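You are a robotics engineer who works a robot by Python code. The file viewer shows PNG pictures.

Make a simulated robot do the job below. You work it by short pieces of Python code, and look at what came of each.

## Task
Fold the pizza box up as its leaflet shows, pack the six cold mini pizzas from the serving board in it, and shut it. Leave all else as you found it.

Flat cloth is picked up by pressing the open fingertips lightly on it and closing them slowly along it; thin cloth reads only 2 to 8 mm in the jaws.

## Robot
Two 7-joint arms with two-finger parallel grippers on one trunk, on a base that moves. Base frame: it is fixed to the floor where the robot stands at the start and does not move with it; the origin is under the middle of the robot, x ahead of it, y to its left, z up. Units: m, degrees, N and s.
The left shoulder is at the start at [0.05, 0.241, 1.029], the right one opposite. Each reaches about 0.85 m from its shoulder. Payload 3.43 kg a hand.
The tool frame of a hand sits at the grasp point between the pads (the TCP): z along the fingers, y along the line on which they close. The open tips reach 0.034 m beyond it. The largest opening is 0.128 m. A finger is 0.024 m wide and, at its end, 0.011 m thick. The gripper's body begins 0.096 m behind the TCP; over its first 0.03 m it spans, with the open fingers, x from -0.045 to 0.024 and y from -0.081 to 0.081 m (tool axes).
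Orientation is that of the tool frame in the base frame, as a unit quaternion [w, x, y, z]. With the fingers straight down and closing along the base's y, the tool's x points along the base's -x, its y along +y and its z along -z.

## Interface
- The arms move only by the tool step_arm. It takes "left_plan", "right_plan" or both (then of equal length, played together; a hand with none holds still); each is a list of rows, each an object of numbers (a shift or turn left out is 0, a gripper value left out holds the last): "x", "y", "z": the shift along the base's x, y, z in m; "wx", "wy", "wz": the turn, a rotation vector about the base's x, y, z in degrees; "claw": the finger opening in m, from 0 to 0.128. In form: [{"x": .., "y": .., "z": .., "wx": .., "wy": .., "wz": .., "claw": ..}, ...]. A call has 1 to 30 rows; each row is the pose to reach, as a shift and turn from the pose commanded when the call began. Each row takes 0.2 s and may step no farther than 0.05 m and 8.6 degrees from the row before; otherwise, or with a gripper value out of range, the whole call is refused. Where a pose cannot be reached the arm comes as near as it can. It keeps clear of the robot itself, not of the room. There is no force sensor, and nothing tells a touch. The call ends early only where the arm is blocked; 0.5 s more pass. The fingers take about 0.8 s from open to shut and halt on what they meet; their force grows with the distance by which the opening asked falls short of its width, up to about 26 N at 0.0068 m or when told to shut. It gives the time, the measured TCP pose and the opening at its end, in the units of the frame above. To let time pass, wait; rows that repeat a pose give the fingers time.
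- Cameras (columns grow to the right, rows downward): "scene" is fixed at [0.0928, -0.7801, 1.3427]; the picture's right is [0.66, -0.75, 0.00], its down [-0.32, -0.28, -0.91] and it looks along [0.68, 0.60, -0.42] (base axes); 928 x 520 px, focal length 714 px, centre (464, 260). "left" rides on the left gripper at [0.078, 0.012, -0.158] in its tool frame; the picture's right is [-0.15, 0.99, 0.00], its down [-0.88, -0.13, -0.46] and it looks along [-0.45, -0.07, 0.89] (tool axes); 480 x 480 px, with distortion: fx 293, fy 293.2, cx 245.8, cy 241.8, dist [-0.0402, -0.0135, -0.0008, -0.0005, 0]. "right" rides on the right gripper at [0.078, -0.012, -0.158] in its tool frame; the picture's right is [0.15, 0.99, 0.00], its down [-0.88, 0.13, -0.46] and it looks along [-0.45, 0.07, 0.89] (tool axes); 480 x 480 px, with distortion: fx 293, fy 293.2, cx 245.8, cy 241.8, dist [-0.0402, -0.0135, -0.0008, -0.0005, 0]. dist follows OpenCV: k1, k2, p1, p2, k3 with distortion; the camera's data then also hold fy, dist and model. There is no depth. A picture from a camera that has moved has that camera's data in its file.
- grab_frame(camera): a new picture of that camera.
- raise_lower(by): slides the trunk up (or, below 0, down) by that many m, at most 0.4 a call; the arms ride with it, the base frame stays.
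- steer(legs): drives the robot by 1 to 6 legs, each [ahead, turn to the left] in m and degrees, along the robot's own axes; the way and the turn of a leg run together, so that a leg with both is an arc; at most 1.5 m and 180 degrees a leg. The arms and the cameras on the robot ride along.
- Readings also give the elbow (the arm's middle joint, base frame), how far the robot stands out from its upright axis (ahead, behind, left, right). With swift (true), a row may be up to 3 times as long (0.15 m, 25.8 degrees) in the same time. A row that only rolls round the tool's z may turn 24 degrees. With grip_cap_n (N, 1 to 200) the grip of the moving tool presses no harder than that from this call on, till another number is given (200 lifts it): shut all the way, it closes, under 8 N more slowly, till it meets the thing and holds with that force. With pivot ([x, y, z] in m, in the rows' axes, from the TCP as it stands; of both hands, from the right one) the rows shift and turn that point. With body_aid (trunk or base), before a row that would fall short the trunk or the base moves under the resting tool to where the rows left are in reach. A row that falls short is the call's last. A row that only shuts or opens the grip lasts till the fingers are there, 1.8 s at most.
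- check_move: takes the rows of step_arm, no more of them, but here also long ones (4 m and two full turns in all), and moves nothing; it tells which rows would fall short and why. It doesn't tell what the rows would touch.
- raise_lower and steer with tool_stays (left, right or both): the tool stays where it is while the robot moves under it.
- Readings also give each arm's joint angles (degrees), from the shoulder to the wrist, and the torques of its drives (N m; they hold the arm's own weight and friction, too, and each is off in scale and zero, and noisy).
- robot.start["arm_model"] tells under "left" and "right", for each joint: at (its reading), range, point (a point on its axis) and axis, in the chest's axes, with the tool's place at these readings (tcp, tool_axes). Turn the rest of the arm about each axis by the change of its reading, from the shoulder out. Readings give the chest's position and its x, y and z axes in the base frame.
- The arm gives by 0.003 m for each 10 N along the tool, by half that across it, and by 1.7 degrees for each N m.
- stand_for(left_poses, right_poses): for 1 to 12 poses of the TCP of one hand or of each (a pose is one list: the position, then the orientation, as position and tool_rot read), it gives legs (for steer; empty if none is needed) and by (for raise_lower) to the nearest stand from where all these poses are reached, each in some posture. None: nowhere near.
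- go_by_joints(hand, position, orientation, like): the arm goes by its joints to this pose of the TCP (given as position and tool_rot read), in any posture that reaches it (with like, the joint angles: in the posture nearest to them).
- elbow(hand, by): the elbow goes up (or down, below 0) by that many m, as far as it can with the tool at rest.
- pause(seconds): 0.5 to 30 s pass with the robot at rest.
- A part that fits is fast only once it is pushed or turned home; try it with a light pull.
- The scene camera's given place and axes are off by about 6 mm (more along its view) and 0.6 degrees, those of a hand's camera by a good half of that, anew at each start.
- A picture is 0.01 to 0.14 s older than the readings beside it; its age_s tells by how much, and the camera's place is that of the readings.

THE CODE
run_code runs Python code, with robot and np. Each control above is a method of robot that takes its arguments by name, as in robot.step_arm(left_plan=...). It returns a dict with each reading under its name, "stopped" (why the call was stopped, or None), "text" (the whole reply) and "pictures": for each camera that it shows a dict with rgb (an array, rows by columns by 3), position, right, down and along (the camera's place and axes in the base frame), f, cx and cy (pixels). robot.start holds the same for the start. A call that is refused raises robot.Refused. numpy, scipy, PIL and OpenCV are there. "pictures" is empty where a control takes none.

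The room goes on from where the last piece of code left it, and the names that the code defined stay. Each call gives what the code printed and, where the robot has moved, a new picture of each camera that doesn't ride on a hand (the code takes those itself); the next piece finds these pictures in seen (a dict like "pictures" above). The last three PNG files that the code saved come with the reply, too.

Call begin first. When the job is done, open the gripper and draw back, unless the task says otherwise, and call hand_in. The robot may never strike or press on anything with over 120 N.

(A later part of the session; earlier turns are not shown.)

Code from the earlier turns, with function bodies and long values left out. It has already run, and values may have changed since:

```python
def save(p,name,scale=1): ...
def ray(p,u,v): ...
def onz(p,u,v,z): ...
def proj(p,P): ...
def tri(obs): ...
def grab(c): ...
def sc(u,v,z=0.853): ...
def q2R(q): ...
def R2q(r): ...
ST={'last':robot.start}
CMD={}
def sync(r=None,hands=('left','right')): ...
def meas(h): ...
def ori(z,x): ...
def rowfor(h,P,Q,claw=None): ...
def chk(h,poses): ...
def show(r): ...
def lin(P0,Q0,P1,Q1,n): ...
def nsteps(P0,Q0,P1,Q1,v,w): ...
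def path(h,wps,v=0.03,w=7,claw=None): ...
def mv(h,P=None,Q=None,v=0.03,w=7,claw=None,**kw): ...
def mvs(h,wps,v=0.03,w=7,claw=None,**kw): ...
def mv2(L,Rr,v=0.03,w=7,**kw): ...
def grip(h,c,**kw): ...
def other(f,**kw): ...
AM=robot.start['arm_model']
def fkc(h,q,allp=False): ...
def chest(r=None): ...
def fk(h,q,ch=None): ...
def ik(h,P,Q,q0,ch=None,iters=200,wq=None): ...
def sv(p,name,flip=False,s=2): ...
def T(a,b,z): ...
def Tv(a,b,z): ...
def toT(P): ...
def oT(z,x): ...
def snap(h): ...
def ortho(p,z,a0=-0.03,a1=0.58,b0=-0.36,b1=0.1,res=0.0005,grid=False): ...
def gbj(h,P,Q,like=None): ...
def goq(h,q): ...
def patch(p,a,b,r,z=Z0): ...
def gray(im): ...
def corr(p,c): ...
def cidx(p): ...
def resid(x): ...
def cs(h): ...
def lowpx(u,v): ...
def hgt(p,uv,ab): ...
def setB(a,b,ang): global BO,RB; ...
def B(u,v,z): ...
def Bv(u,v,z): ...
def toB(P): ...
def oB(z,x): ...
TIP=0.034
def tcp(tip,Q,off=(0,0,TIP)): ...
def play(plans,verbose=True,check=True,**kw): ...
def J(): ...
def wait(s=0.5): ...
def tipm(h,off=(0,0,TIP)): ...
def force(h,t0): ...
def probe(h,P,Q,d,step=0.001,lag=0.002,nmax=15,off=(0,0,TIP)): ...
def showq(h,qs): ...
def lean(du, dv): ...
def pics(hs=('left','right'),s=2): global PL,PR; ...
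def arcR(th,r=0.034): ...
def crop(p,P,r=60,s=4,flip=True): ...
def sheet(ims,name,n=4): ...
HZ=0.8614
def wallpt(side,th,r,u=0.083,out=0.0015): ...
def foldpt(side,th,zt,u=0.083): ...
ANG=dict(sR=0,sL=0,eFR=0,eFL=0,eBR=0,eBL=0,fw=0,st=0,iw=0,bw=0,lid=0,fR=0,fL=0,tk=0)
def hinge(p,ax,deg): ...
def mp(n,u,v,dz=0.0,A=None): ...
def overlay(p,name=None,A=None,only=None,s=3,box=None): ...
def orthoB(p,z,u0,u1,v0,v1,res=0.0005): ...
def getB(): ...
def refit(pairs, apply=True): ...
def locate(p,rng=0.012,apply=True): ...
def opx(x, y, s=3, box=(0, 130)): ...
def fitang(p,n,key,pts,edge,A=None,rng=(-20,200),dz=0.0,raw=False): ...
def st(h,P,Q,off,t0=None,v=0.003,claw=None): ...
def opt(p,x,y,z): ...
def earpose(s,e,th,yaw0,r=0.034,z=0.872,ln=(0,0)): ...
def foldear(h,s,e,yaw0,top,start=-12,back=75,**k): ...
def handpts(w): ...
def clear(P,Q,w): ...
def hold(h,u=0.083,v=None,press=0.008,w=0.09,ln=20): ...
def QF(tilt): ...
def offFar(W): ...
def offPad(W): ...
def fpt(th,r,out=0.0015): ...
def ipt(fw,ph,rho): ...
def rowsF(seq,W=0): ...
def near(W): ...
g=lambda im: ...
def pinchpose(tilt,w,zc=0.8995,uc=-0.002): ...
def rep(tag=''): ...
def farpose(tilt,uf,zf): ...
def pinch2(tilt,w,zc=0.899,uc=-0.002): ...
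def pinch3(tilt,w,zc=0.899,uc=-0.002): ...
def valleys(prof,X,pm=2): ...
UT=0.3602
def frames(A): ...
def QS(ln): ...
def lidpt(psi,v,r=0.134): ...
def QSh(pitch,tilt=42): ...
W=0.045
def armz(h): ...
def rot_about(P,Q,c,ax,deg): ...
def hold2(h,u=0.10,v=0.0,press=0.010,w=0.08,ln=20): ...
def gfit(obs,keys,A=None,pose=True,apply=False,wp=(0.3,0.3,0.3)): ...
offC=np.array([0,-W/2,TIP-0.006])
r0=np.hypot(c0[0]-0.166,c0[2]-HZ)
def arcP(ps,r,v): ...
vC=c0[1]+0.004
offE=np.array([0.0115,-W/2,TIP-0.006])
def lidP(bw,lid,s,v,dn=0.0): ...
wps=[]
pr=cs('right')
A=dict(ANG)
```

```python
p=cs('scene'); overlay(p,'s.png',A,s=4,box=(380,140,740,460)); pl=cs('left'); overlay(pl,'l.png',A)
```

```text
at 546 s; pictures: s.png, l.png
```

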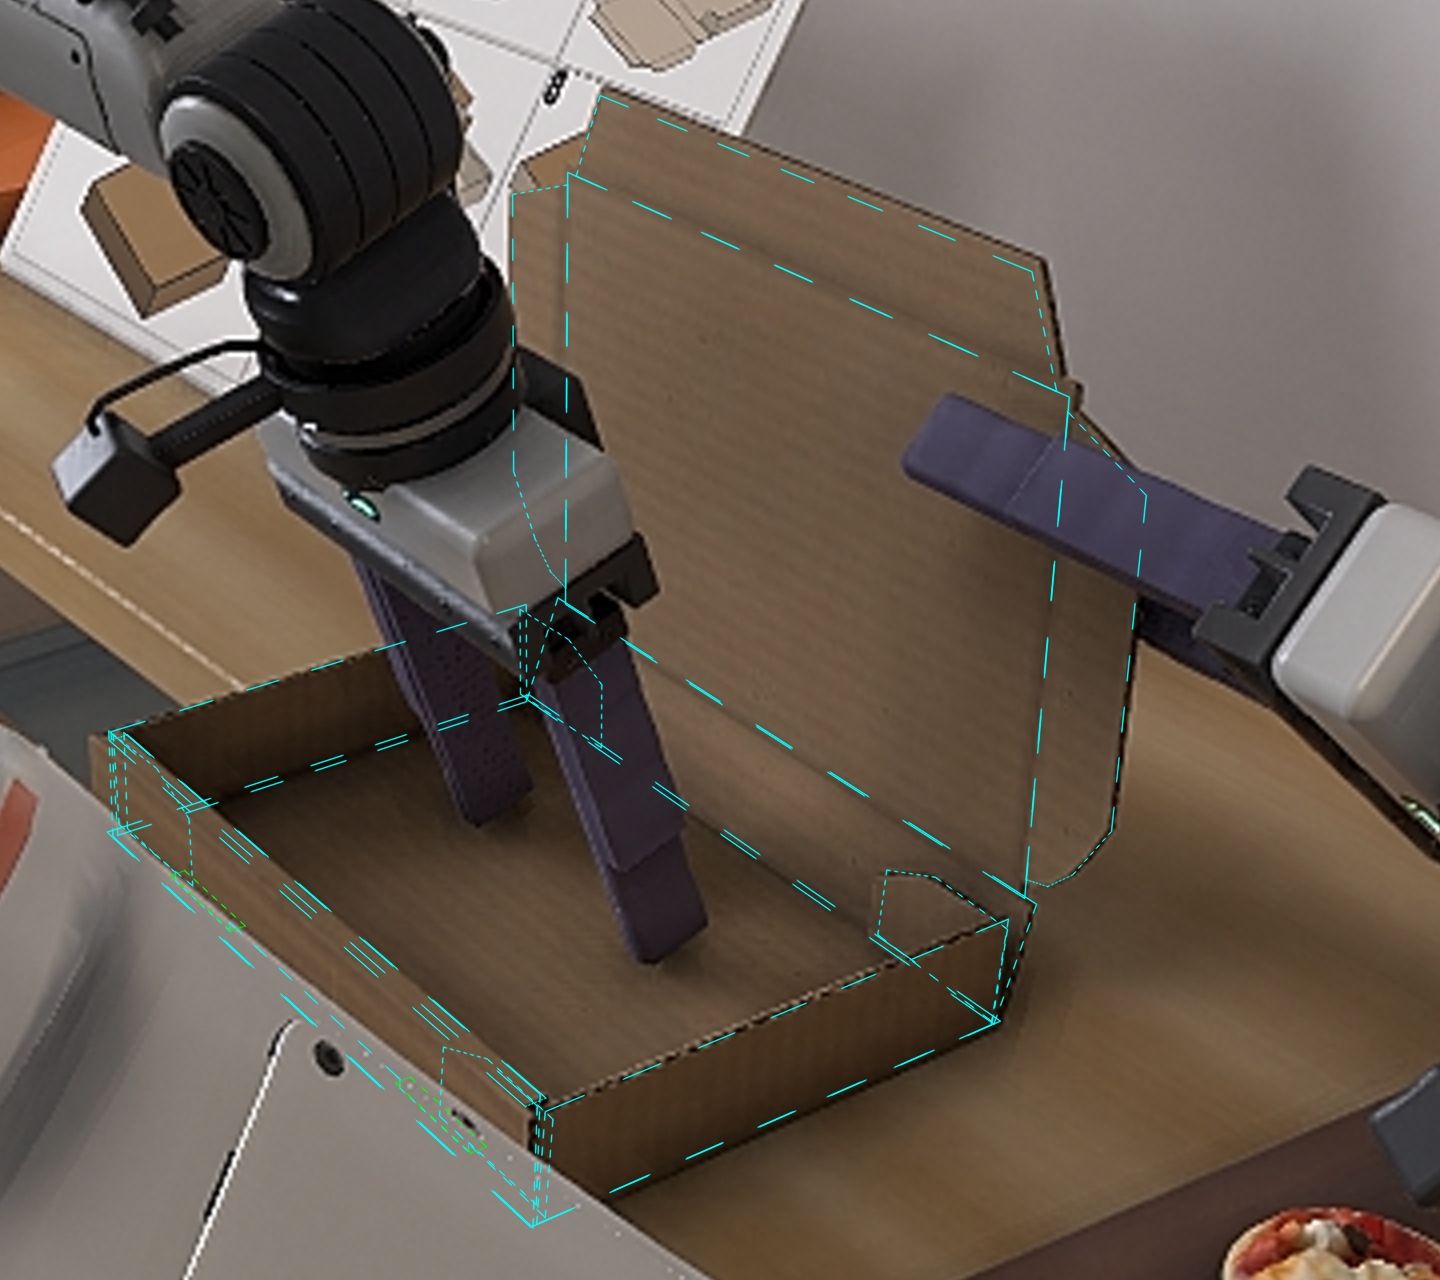

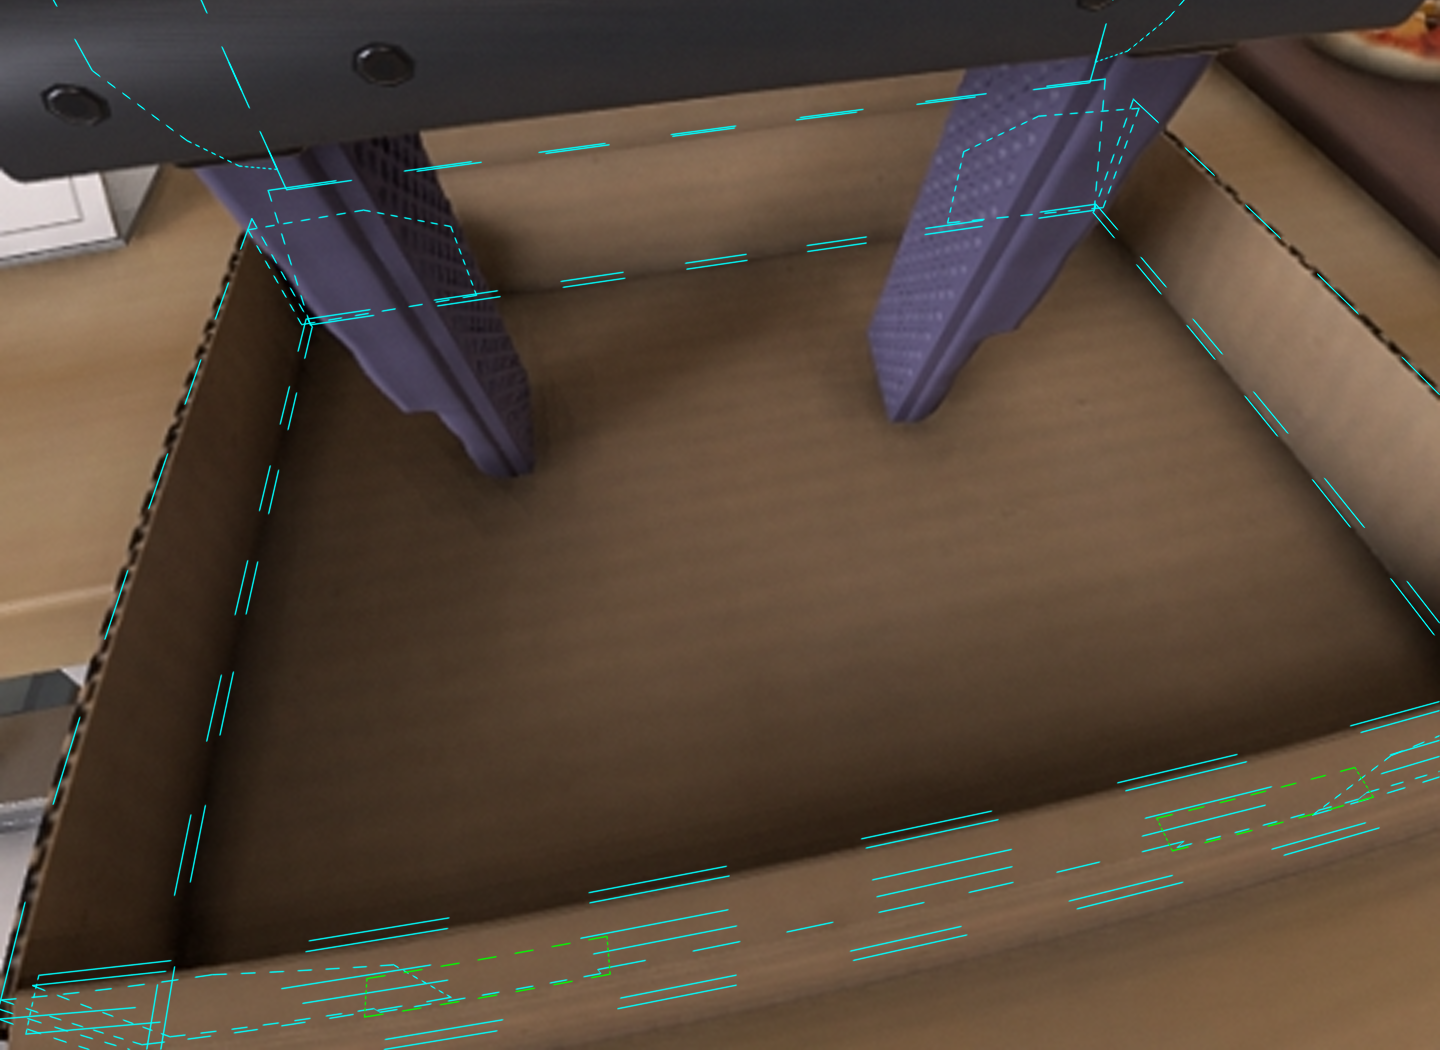

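```python
wps=[]; rows=[]
for bw,ld,pt,w in [(74,20,48,0.040),(76,19.5,49,0.034),(79,19,50,0.034),(82,18.5,50,0.034),(85,17.5,50,0.034),(88,16,51,0.034),(90,15,51,0.034)]:
    Q=QSh(pt,88); P=tcp(lidP(bw,ld,0.098,-0.093,-0.0015),Q,(0.0115,-w/2,TIP-0.006)); rows+=[(P,Q,w)]*2
play({'right':rows})
p=cs('scene'); pr=cs('right'); A=dict(ANG);A['bw']=88;A['lid']=16
overlay(p,'s.png',A,s=4,box=(380,140,740,460));overlay(pr,'r.png',A)
```

```text
t=549.3 | l [ 0.6965 -0.3394  0.8995] w=0.0800 err=[-0.8 -0.8 10.9] 0.6deg | r [ 0.6967 -0.4764  1.0179] w=0.0348 err=[ 0.2 -1.7  3. ] 1.0deg
at 549 s; pictures: scene, s.png, r.png
```

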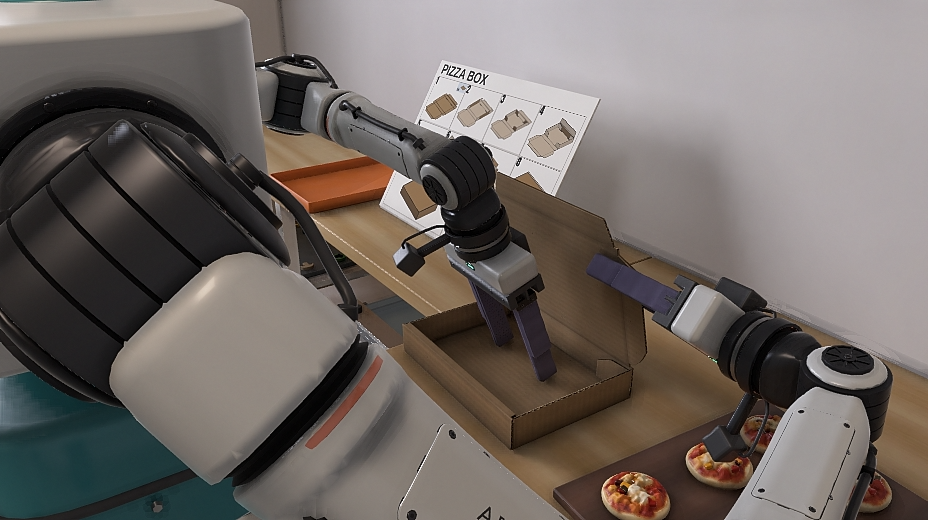

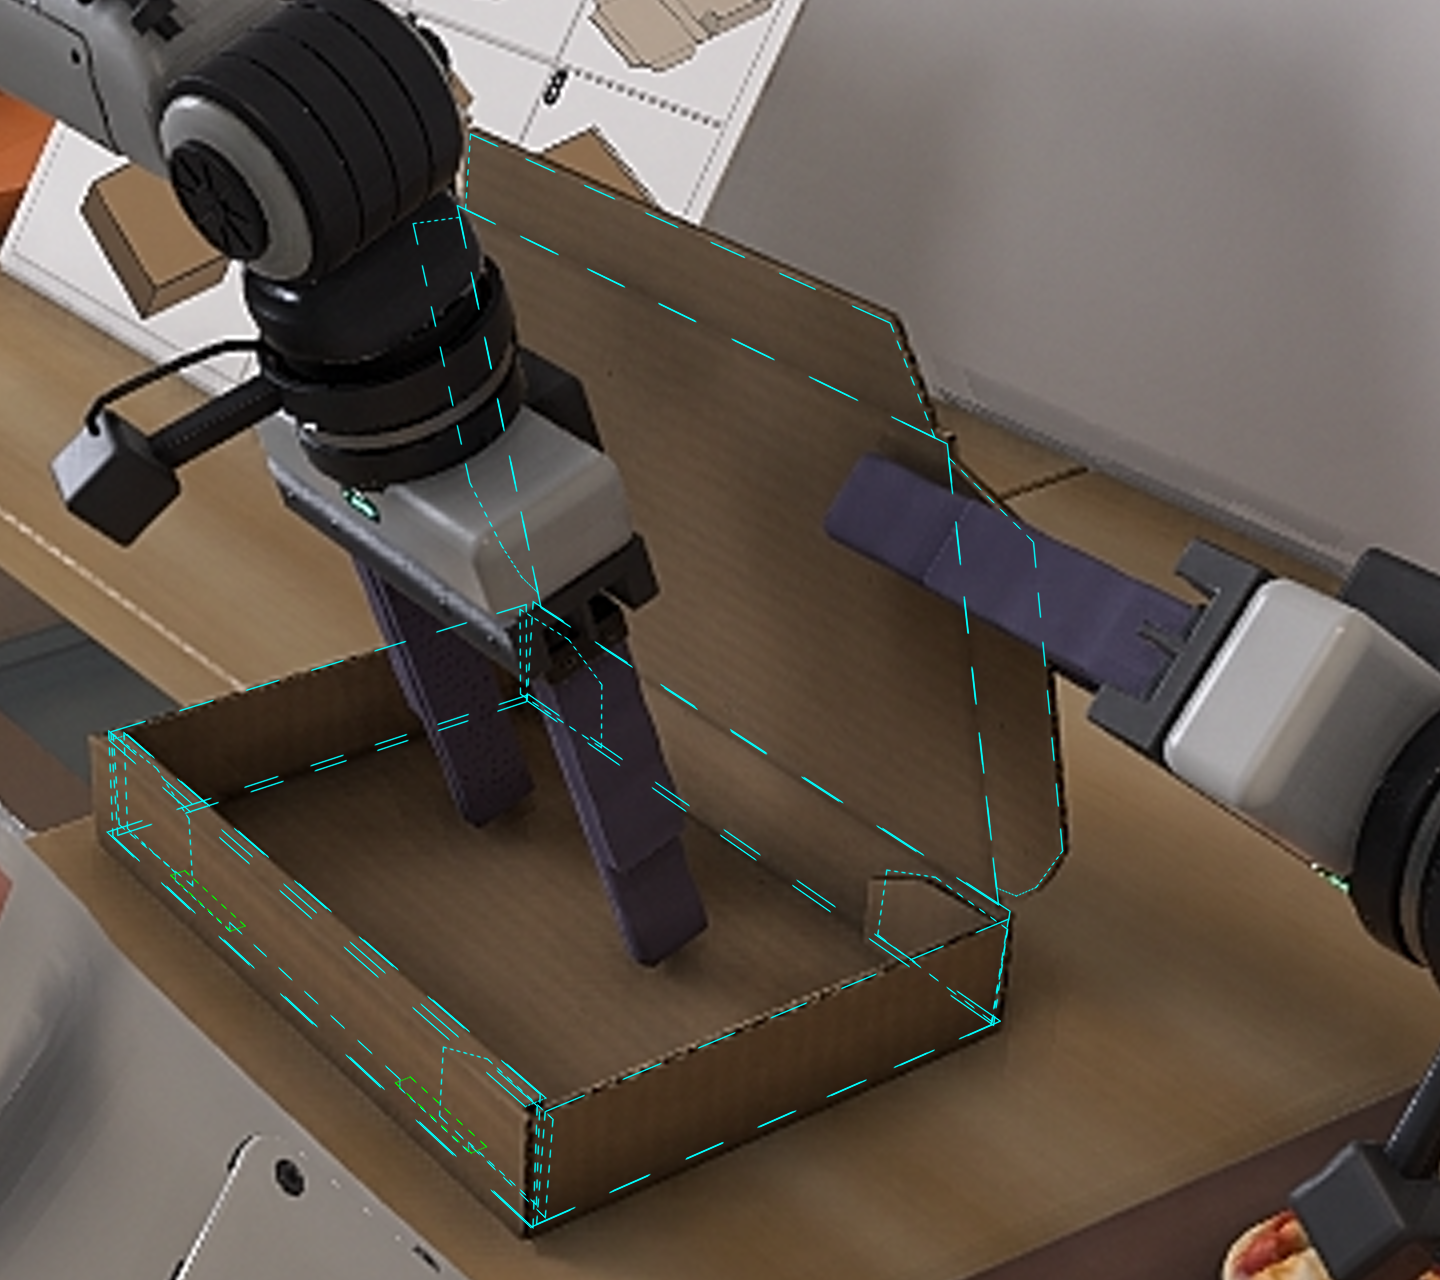

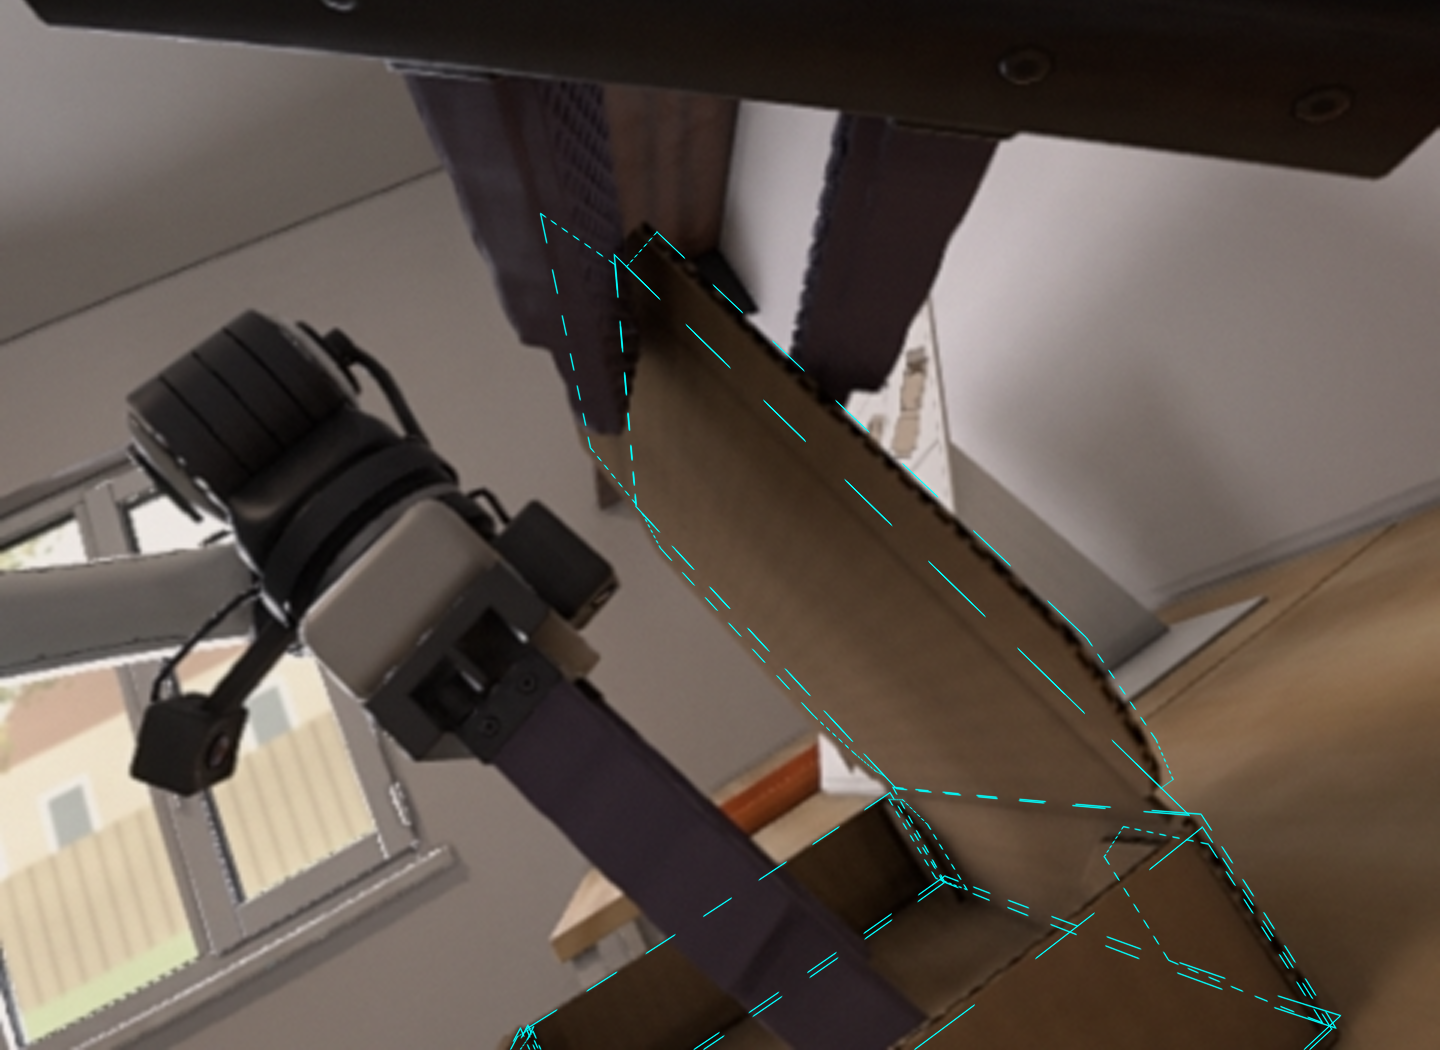

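```python
rows=[]
for bw,ld,pt,w in [(92,14,51,0.034),(94,13,51,0.033),(96,11,51,0.033)]:
    Q=QSh(pt,88); P=tcp(lidP(bw,ld,0.098,-0.093,-0.0015),Q,(0.0115,-w/2,TIP-0.006)); rows+=[(P,Q,w)]*2
play({'right':rows}); ST['last']=robot.pause(seconds=4)
p=cs('scene'); A=dict(ANG);A['bw']=90;A['lid']=17
overlay(p,'s1.png',A,s=4,box=(380,140,740,460))
rows=[]
for bw,ld,pt,w in [(90,15,51,0.036),(85,15,50,0.040),(80,14,48,0.045),(75,12,47,0.045),(70,10,46,0.045),(65,8,45,0.045),(61,6,45,0.045),(57,4,45,0.045)]:
    Q=QSh(pt,88); P=tcp(lidP(bw,ld,0.098,-0.093,-0.0015),Q,(0.0115,-w/2,TIP-0.006)); rows+=[(P,Q,w)]*2
play({'right':rows})
p=cs('scene'); pr=cs('right'); A=dict(ANG);A['bw']=62;A['lid']=6
overlay(p,'s.png',A,s=4,box=(380,140,740,460));overlay(pr,'r.png',A)
```

```text
t=550.5 | l [ 0.6946 -0.3399  0.8982] w=0.0800 err=[-2.7 -1.3  9.6] 0.5deg | r [ 0.6908 -0.4746  1.017 ] w=0.0348 err=[ 1.  -1.8  3.5] 1.6deg
t=558.5 | l [ 0.6941 -0.3402  0.8982] w=0.0801 err=[-3.2 -1.6  9.6] 0.5deg | r [ 0.7826 -0.5019  1.0034] w=0.0447 err=[-2.  -1.6  0.3] 0.2deg
at 559 s; pictures: scene, s1.png, s.png, r.png
```

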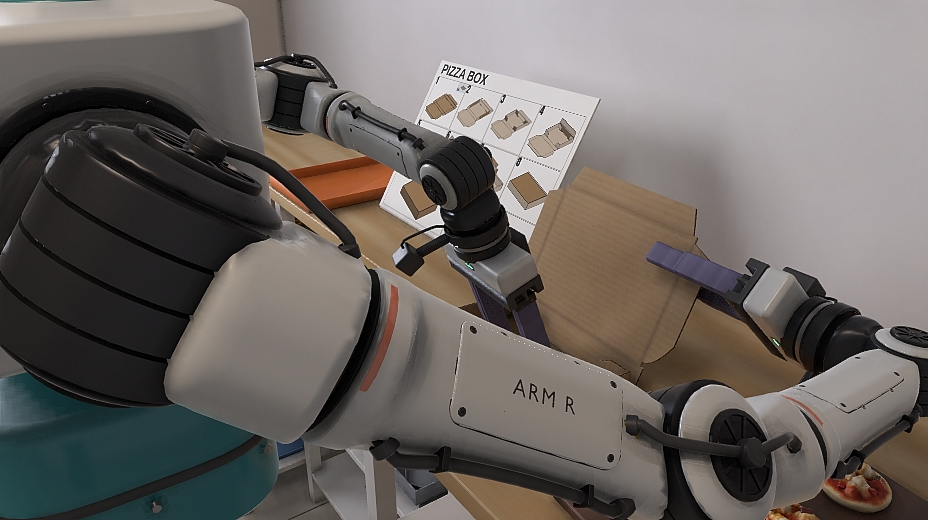

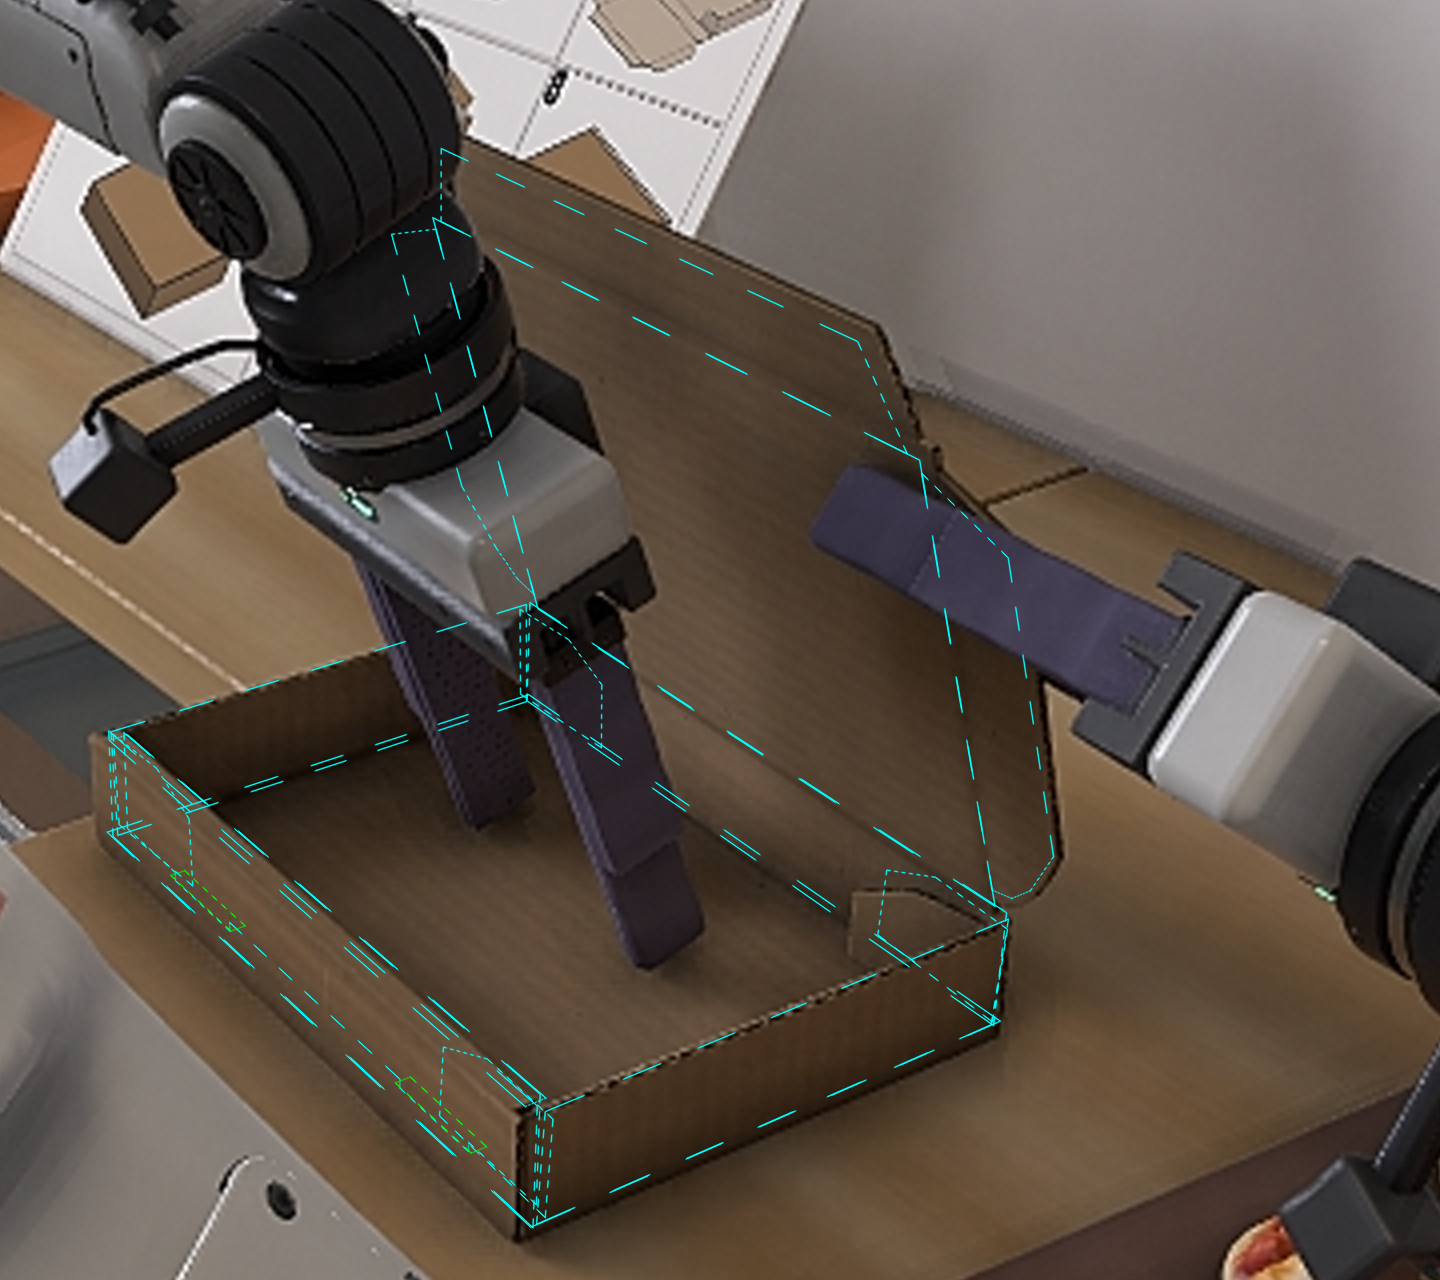

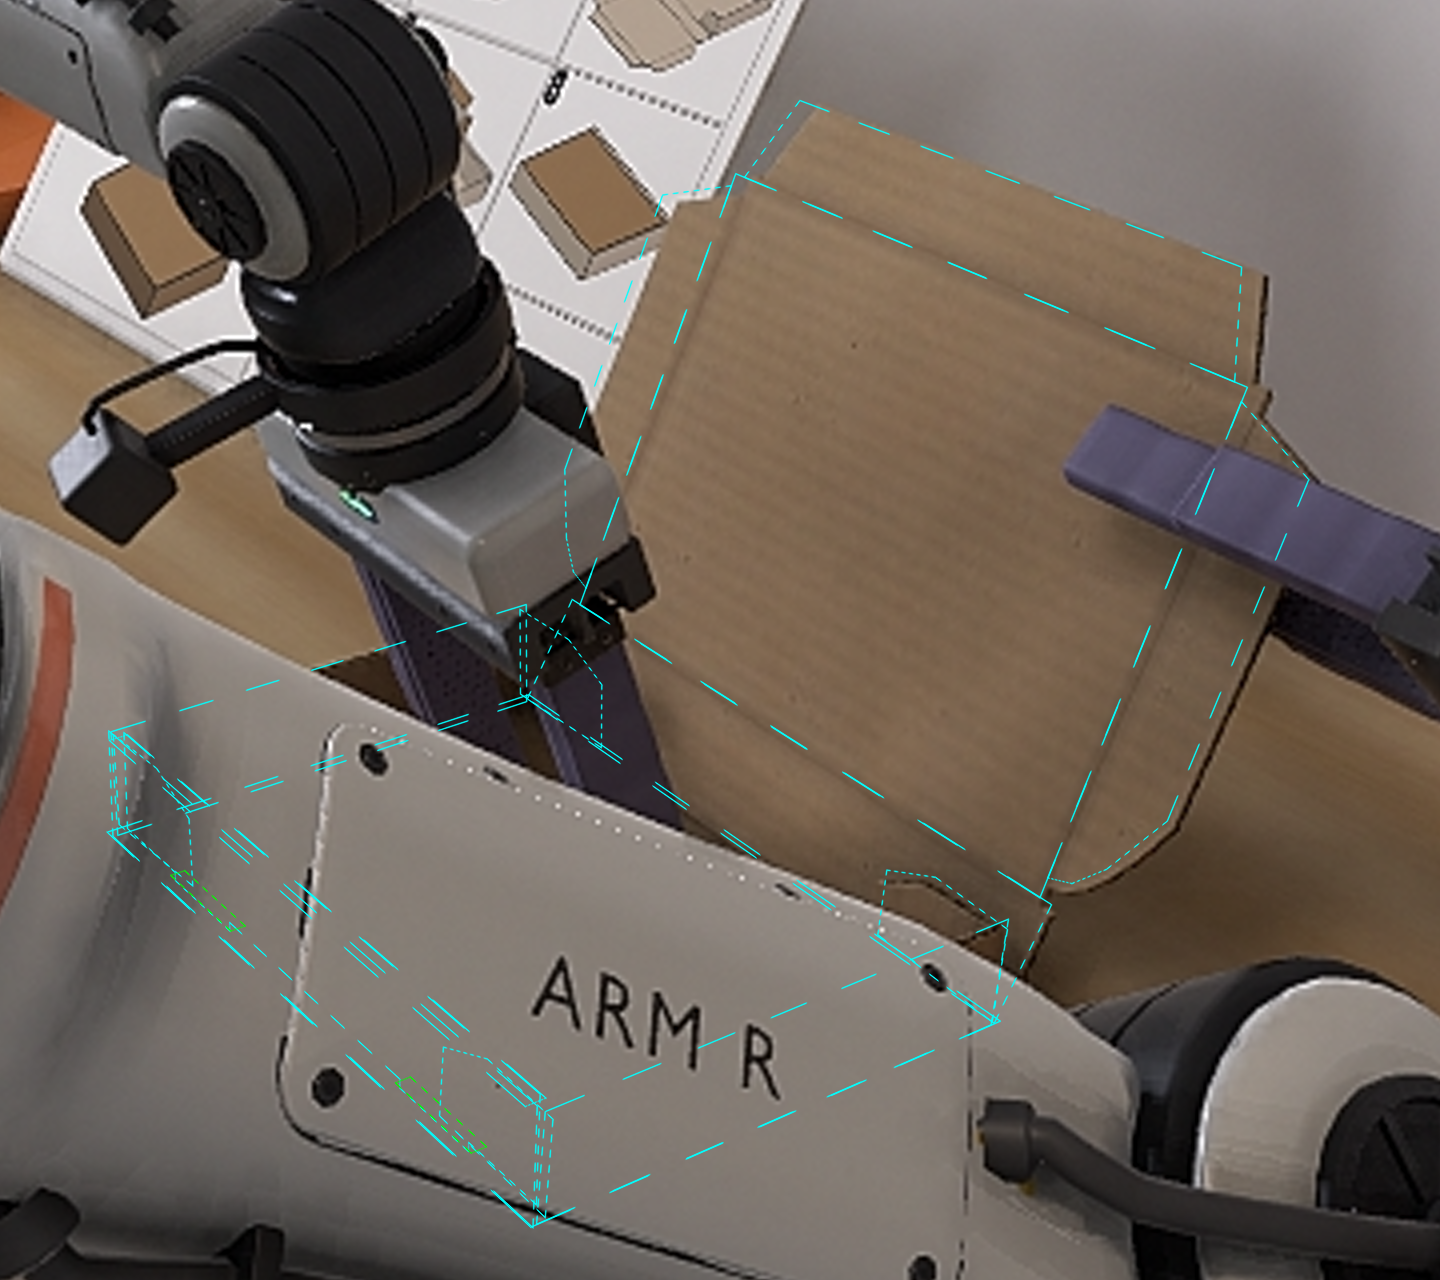

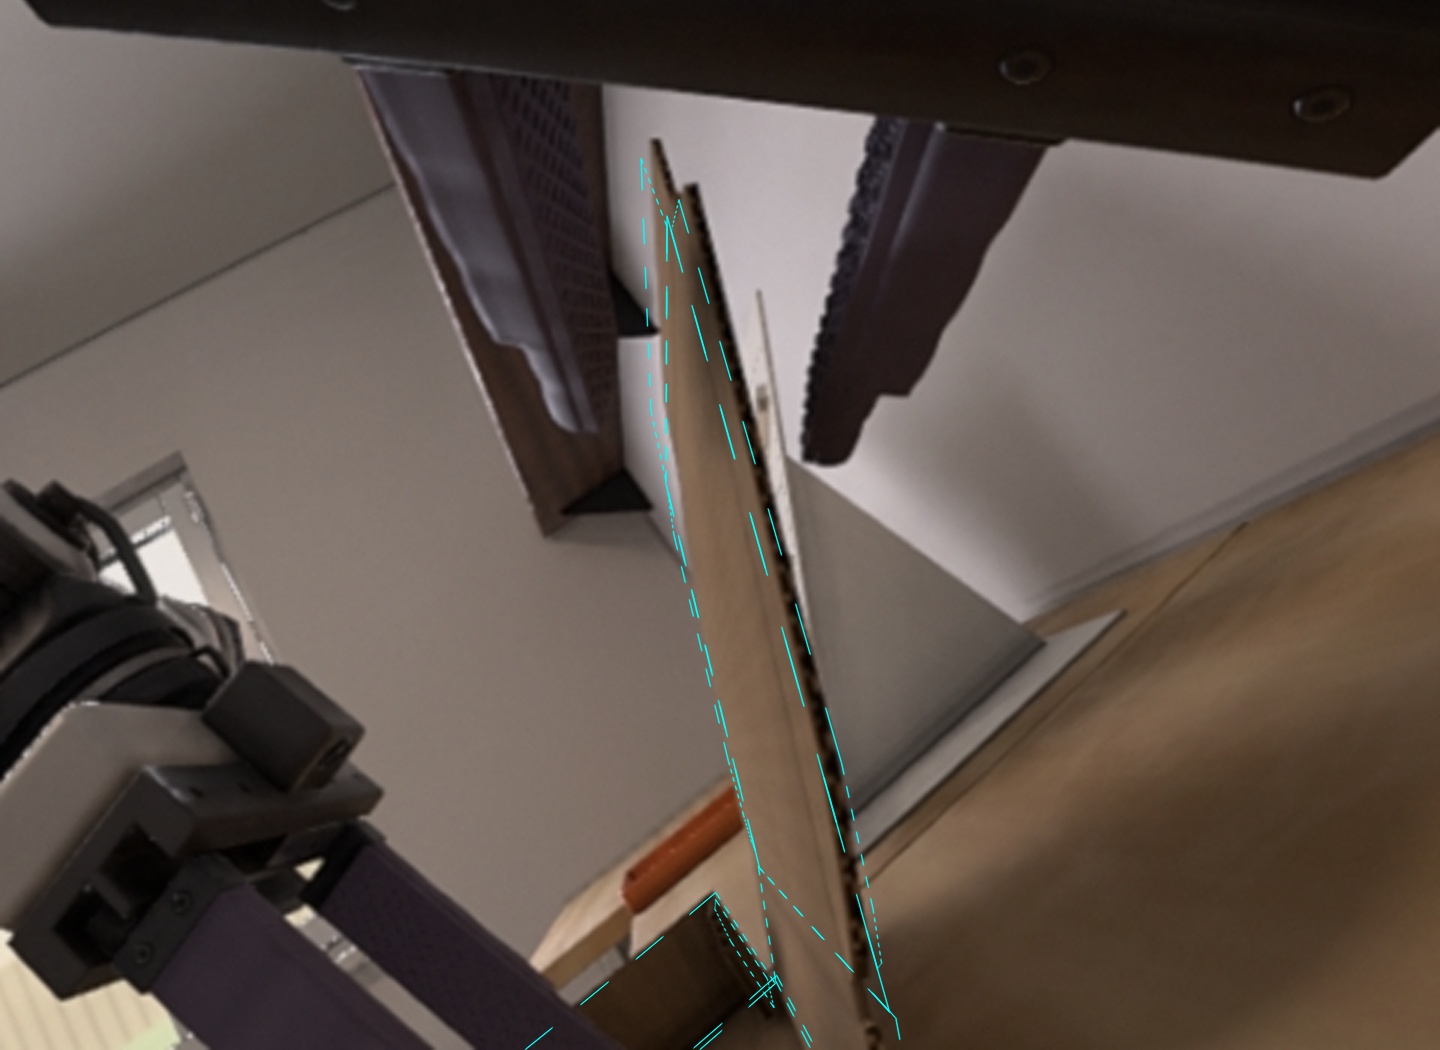

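```python
P,Q=CMD['right']
mv('right',P+Bv(-0.005,-0.07,0.005),Q,v=0.015)
Q=QSh(20,45); mv('right',B(0.17,-0.21,1.07),Q,v=0.02,w=5)
p=cs('scene'); pr=cs('right'); A=dict(ANG);A['bw']=62;A['lid']=4
overlay(p,'s.png',A,s=4,box=(380,140,740,460));overlay(pr,'r.png',A)
```

```text
t=559.9 | l [ 0.6941 -0.3402  0.8982] w=0.0801 err=[-3.2 -1.6  9.6] 0.6deg | r [ 0.759  -0.5674  1.0093] w=0.0447 err=[-1.1 -1.3  1.2] 0.1deg
t=562.4 | l [ 0.6942 -0.3402  0.8982] w=0.0801 err=[-3.1 -1.6  9.6] 0.6deg | r [ 0.7044 -0.572   1.0703] w=0.0447 err=[-0.1 -1.6  0.3] 0.2deg
at 562 s; pictures: scene, s.png, r.png
```

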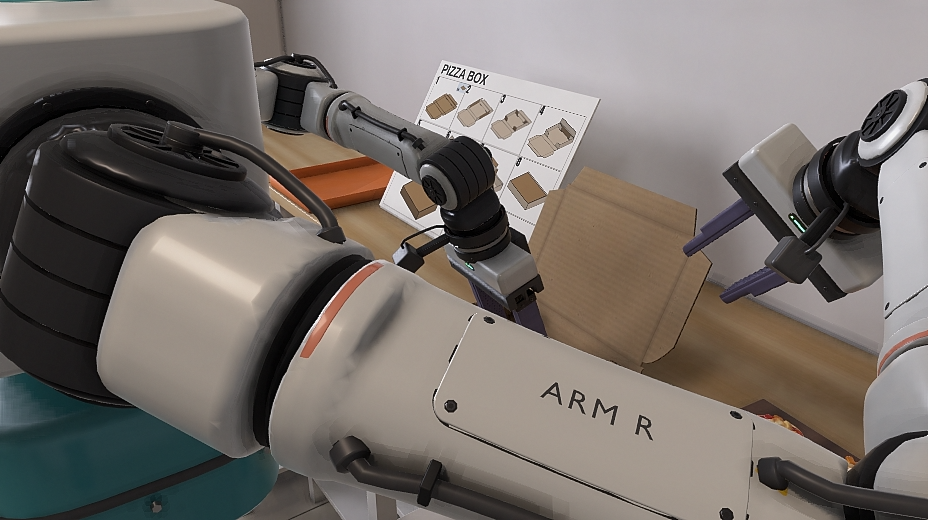

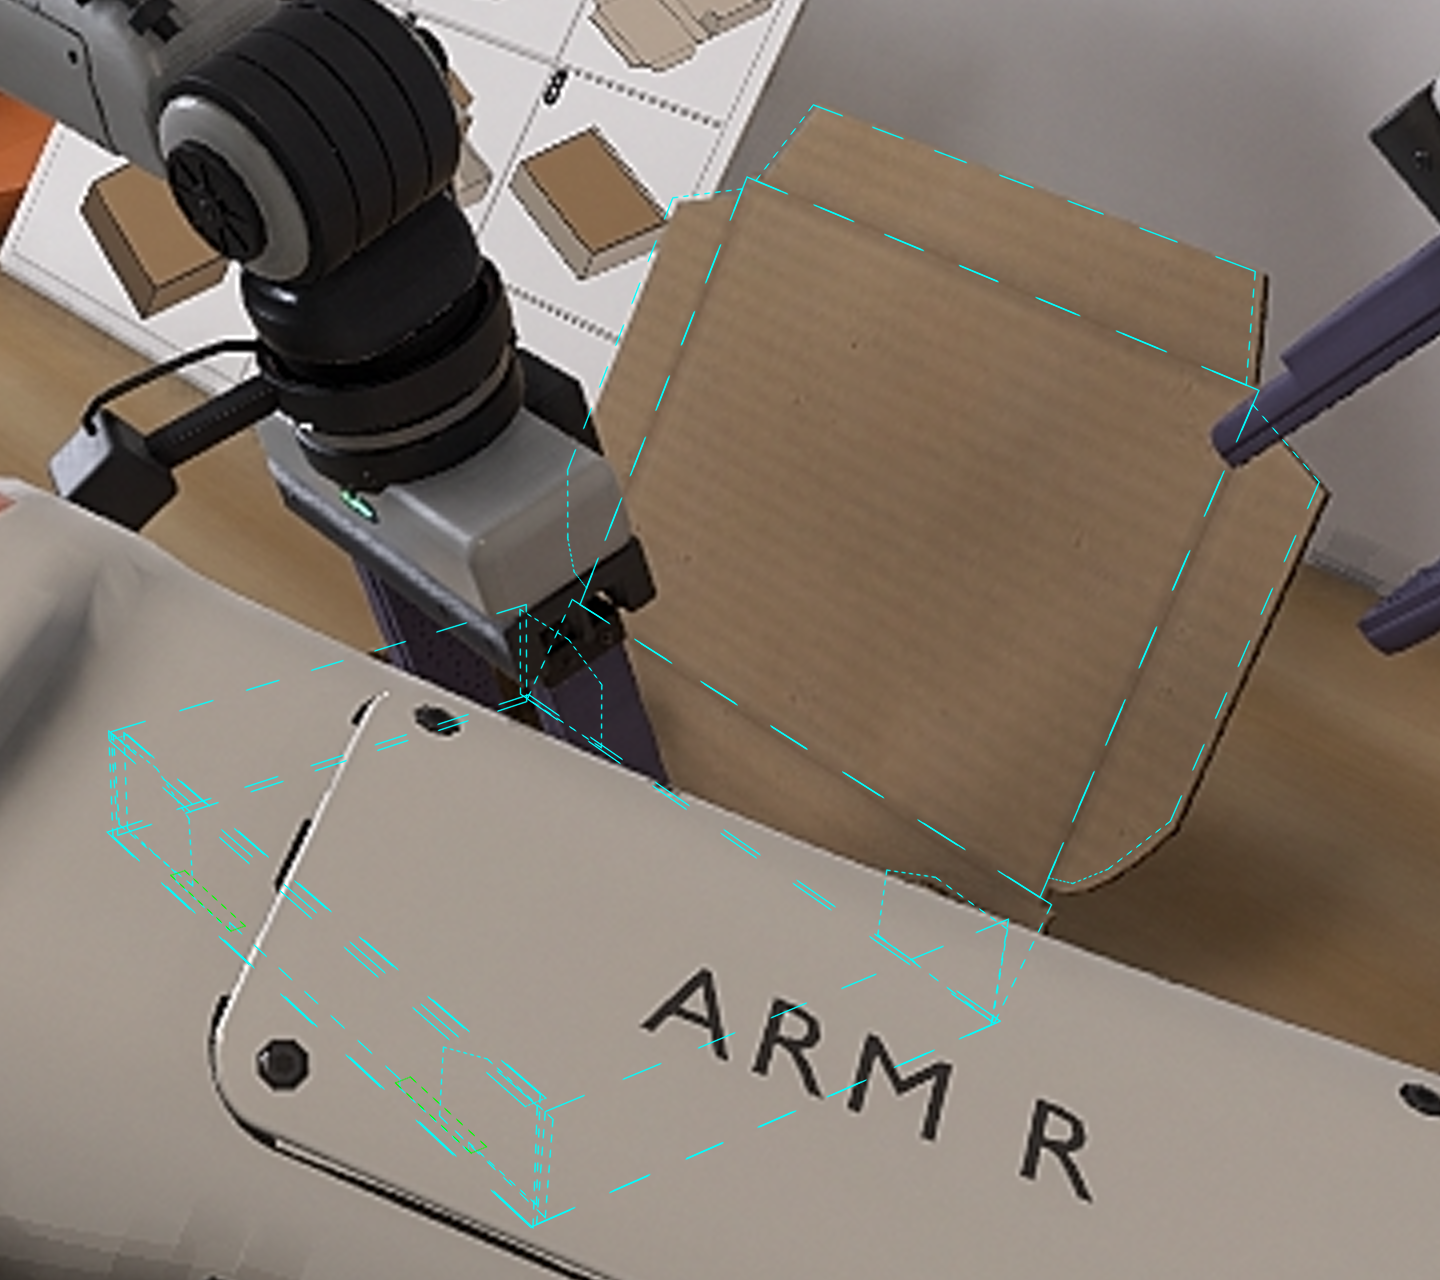

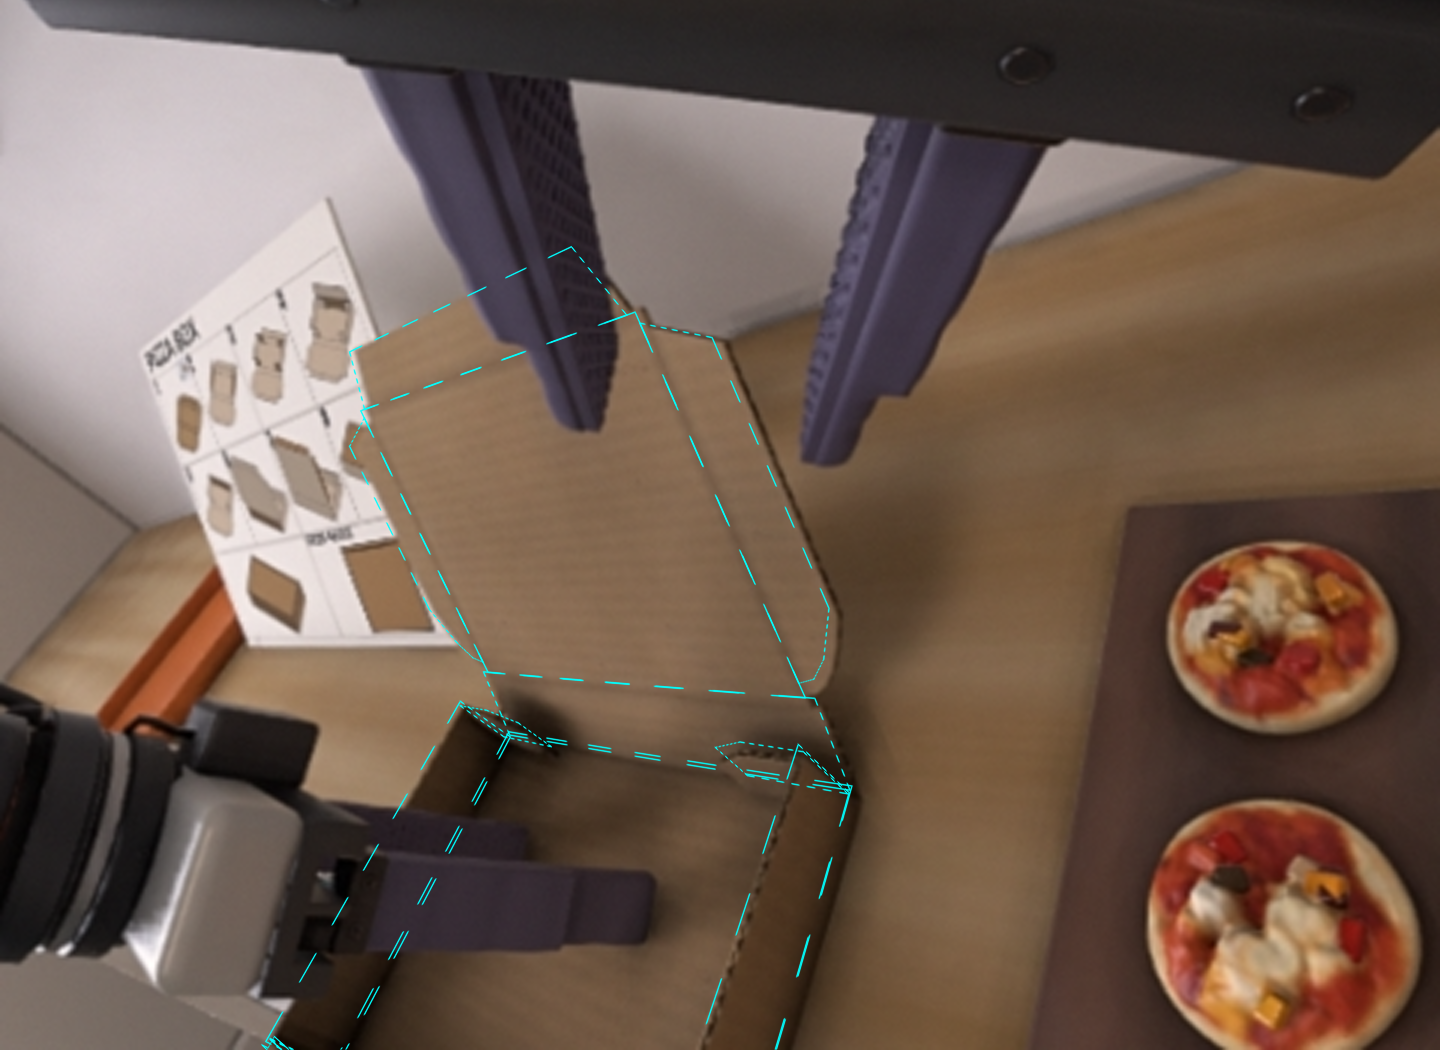

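```python
def spx(x,y,s=4,o=(380,140)): return ((x+0.5)/s-0.5+o[0],(y+0.5)/s-0.5+o[1])
h=0.0015
obs=[(p,'tk',(0.39,-0.092),h,spx(1263,276)),(p,'tk',(0.39,0.092),h,spx(818,108)),(p,'fR',(0.344,-0.1385),h,spx(1326,493)),(p,'fR',(0.243,-0.1385),h,spx(1174,830)),(p,'fL',(0.344,0.1385),h,spx(678,204)),
(pr,'fR',(0.344,-0.1385),h,(724,340)),(pr,'lid',(UT,-0.1085),h,(641,309)),(pr,'tk',(0.39,0.092),h,(354,352)),(pr,'base',(0.166,-0.114),0,(856,795)),(pr,'sL',(0.164,0.151),0,(462,708)),(pr,'sR',(0.164,-0.151),0,(800,752))]
x=gfit(obs,['bw','lid'],A,apply=True)
armz('right'); J(); print(AM['right']['range'])
def oT_(z,x): 
    return oB(z,x)
def flapQ(n,phi,gam,bw,ld,side=-1,xs=1):
    """returns (crease point fn, Q) ; n in fR,fL,tk ; gam = lean of the fingers along the crease"""
    lam=np.radians(bw+ld); es=np.array([np.cos(lam),0,np.sin(lam)]); en=np.array([-np.sin(lam),0,np.cos(lam)]); ev=np.array([0,1.,0]); f=np.radians(phi); gm=np.radians(gam)
    d0,ec={'fR':(-ev,es),'fL':(ev,es),'tk':(es,side*ev)}[n]
    d=d0*np.cos(f)+en*np.sin(f); z=-(np.cos(gm)*d+np.sin(gm)*ec); x=xs*(np.sin(gm)*d-np.cos(gm)*ec)
    return d,ec,oB(z,x)
def flapPose(n,phi,gam,bw,ld,s,dmin,side=-1,xs=1,back=0):
    d,ec,Q=flapQ(n,phi,gam,bw,ld,side,xs); gm=np.radians(gam)
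    c=lidP(bw,ld,0.156,s) if n=='tk' else lidP(bw,ld,s,0.1085*(1 if n=='fL' else -1))
    tip=c+Bv(*d)*(dmin+0.0115*np.sin(gm))
    return tcp(tip,Q,(0,0,TIP+back)),Q
q=ST['last']['right_joint angles']
for ph in [0,25,50,75,100]:
    P,Q=flapPose('fR',ph,50,ANG['bw']+5,ANG['lid']+2,0.09,0.007)
    q,e=ik('right',P,Q,q); print(ph,toB(P),q.round(0),round(e,4),clear(P,Q,0.03))
```

```text
du,dv,yaw [-2.68 -2.44 -0.04] {'bw': np.float64(58.5), 'lid': np.float64(7.2)} res [0.8 1.  0.8 0.4 0.3 1.3 1.4 0.2 0.5 2.3 1.6]
B [ 0.0727 -0.1305 -1.6727]
right elbow [-0.075 -0.65   1.145] wrist [ 0.177 -0.508  1.227] chest z 1.2237
L [76.6, 25.1, -94.0, 105.3, 55.5, -80.3, 81.0] R [64.0, 51.7, -52.6, 93.4, 102.9, -67.4, 25.1]
[[-66.0, 170.0], [-23.0, 147.0], [-147.0, 147.0], [2.0, 144.0], [-164.0, 164.0], [-115.0, 115.0], [-172.0, 172.0]]
0 [ 0.2177 -0.1462  1.0063] [ 78.  15. -59.  32. 103. -97. -66.] 0.0001 {'leaf': np.float64(0.291), 'wall': np.float64(0.138), 'body_z': np.float64(0.173)}
25 [ 0.2025 -0.1426  1.0111] [ 71.  30. -61.  71.  96. -80. -24.] 0.0 {'leaf': np.float64(0.279), 'wall': np.float64(0.186), 'body_z': np.float64(0.191)}
50 [ 0.1901 -0.1327  1.0149] [ 74.  34. -67.  89.  80. -75.  15.] 0.0 {'leaf': np.float64(0.26), 'wall': np.float64(0.229), 'body_z': np.float64(0.21)}
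75 [ 0.1829 -0.1182  1.0172] [ 78.  28. -73.  95.  65. -84.  51.] 0.0001 {'leaf': np.float64(0.219), 'wall': np.float64(0.267), 'body_z': np.float64(0.227)}
100 [ 0.1823 -0.102   1.0174] [ 82.  15. -77.  87.  58. -98.  76.] 0.0 {'leaf': np.float64(0.19), 'wall': np.float64(0.268), 'body_z': np.float64(0.23)}
at 562 s; pictures: none, as the robot has not moved
```

```python
GAM=56; BW,LD=61,8
q=ST['last']['right_joint angles']
P0,Q0=flapPose('fR',0,GAM,BW,LD,0.09,0.007)
Pb,_=flapPose('fR',0,GAM,BW,LD,0.09,0.007,back=0.06)
print(chk('right',[(Pb,Q0),(P0,Q0)]+[flapPose('fR',ph,GAM,BW+6,LD+2,0.09,0.007) for ph in (25,50,75,100)]))
mv('right',Pb,Q0,v=0.02,w=6); 
pr=cs('right'); overlay(pr,'r0.png')
mv('right',P0,Q0,v=0.01); J()
pr=cs('right'); overlay(pr,'r.png')
```

```text
right hand would fall short: row 1, 2 (row 1: the arm is stretched; short by 0.014 m and 12.0 degrees; another posture of the arm reaches the last pose; with body_aid the robot looks for a place from which the rows are in reach)
right hand would fall short: row 11, 12 (row 11: the arm is stretched; short by 0.007 m and 6.0 degrees; no clear posture reaches the last pose from here; it does with the base 0.1 m ahead and 0.0 to the left; it does with the tool turned by [-13.0, -22.0, -16.0] degrees about the base axes; with body_aid the robot looks for a place from which the rows are in reach)
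Traceback (most recent call last):
  File "code95", line 7, in <module>
    mv('right',Pb,Q0,v=0.02,w=6);
    ~~^^^^^^^^^^^^^^^^^^^^^^^^^^
  File "code5", line 38, in mv
    return play({h:path(h,[(P,Q)],v,w,claw)},**kw)
  File "code24", line 10, in play
    print(t); raise RuntimeError('check failed')
              ^^^^^^^^^^^^^^^^^^^^^^^^^^^^^^^^^^
RuntimeError: check failed
at 562 s; pictures: scene
```

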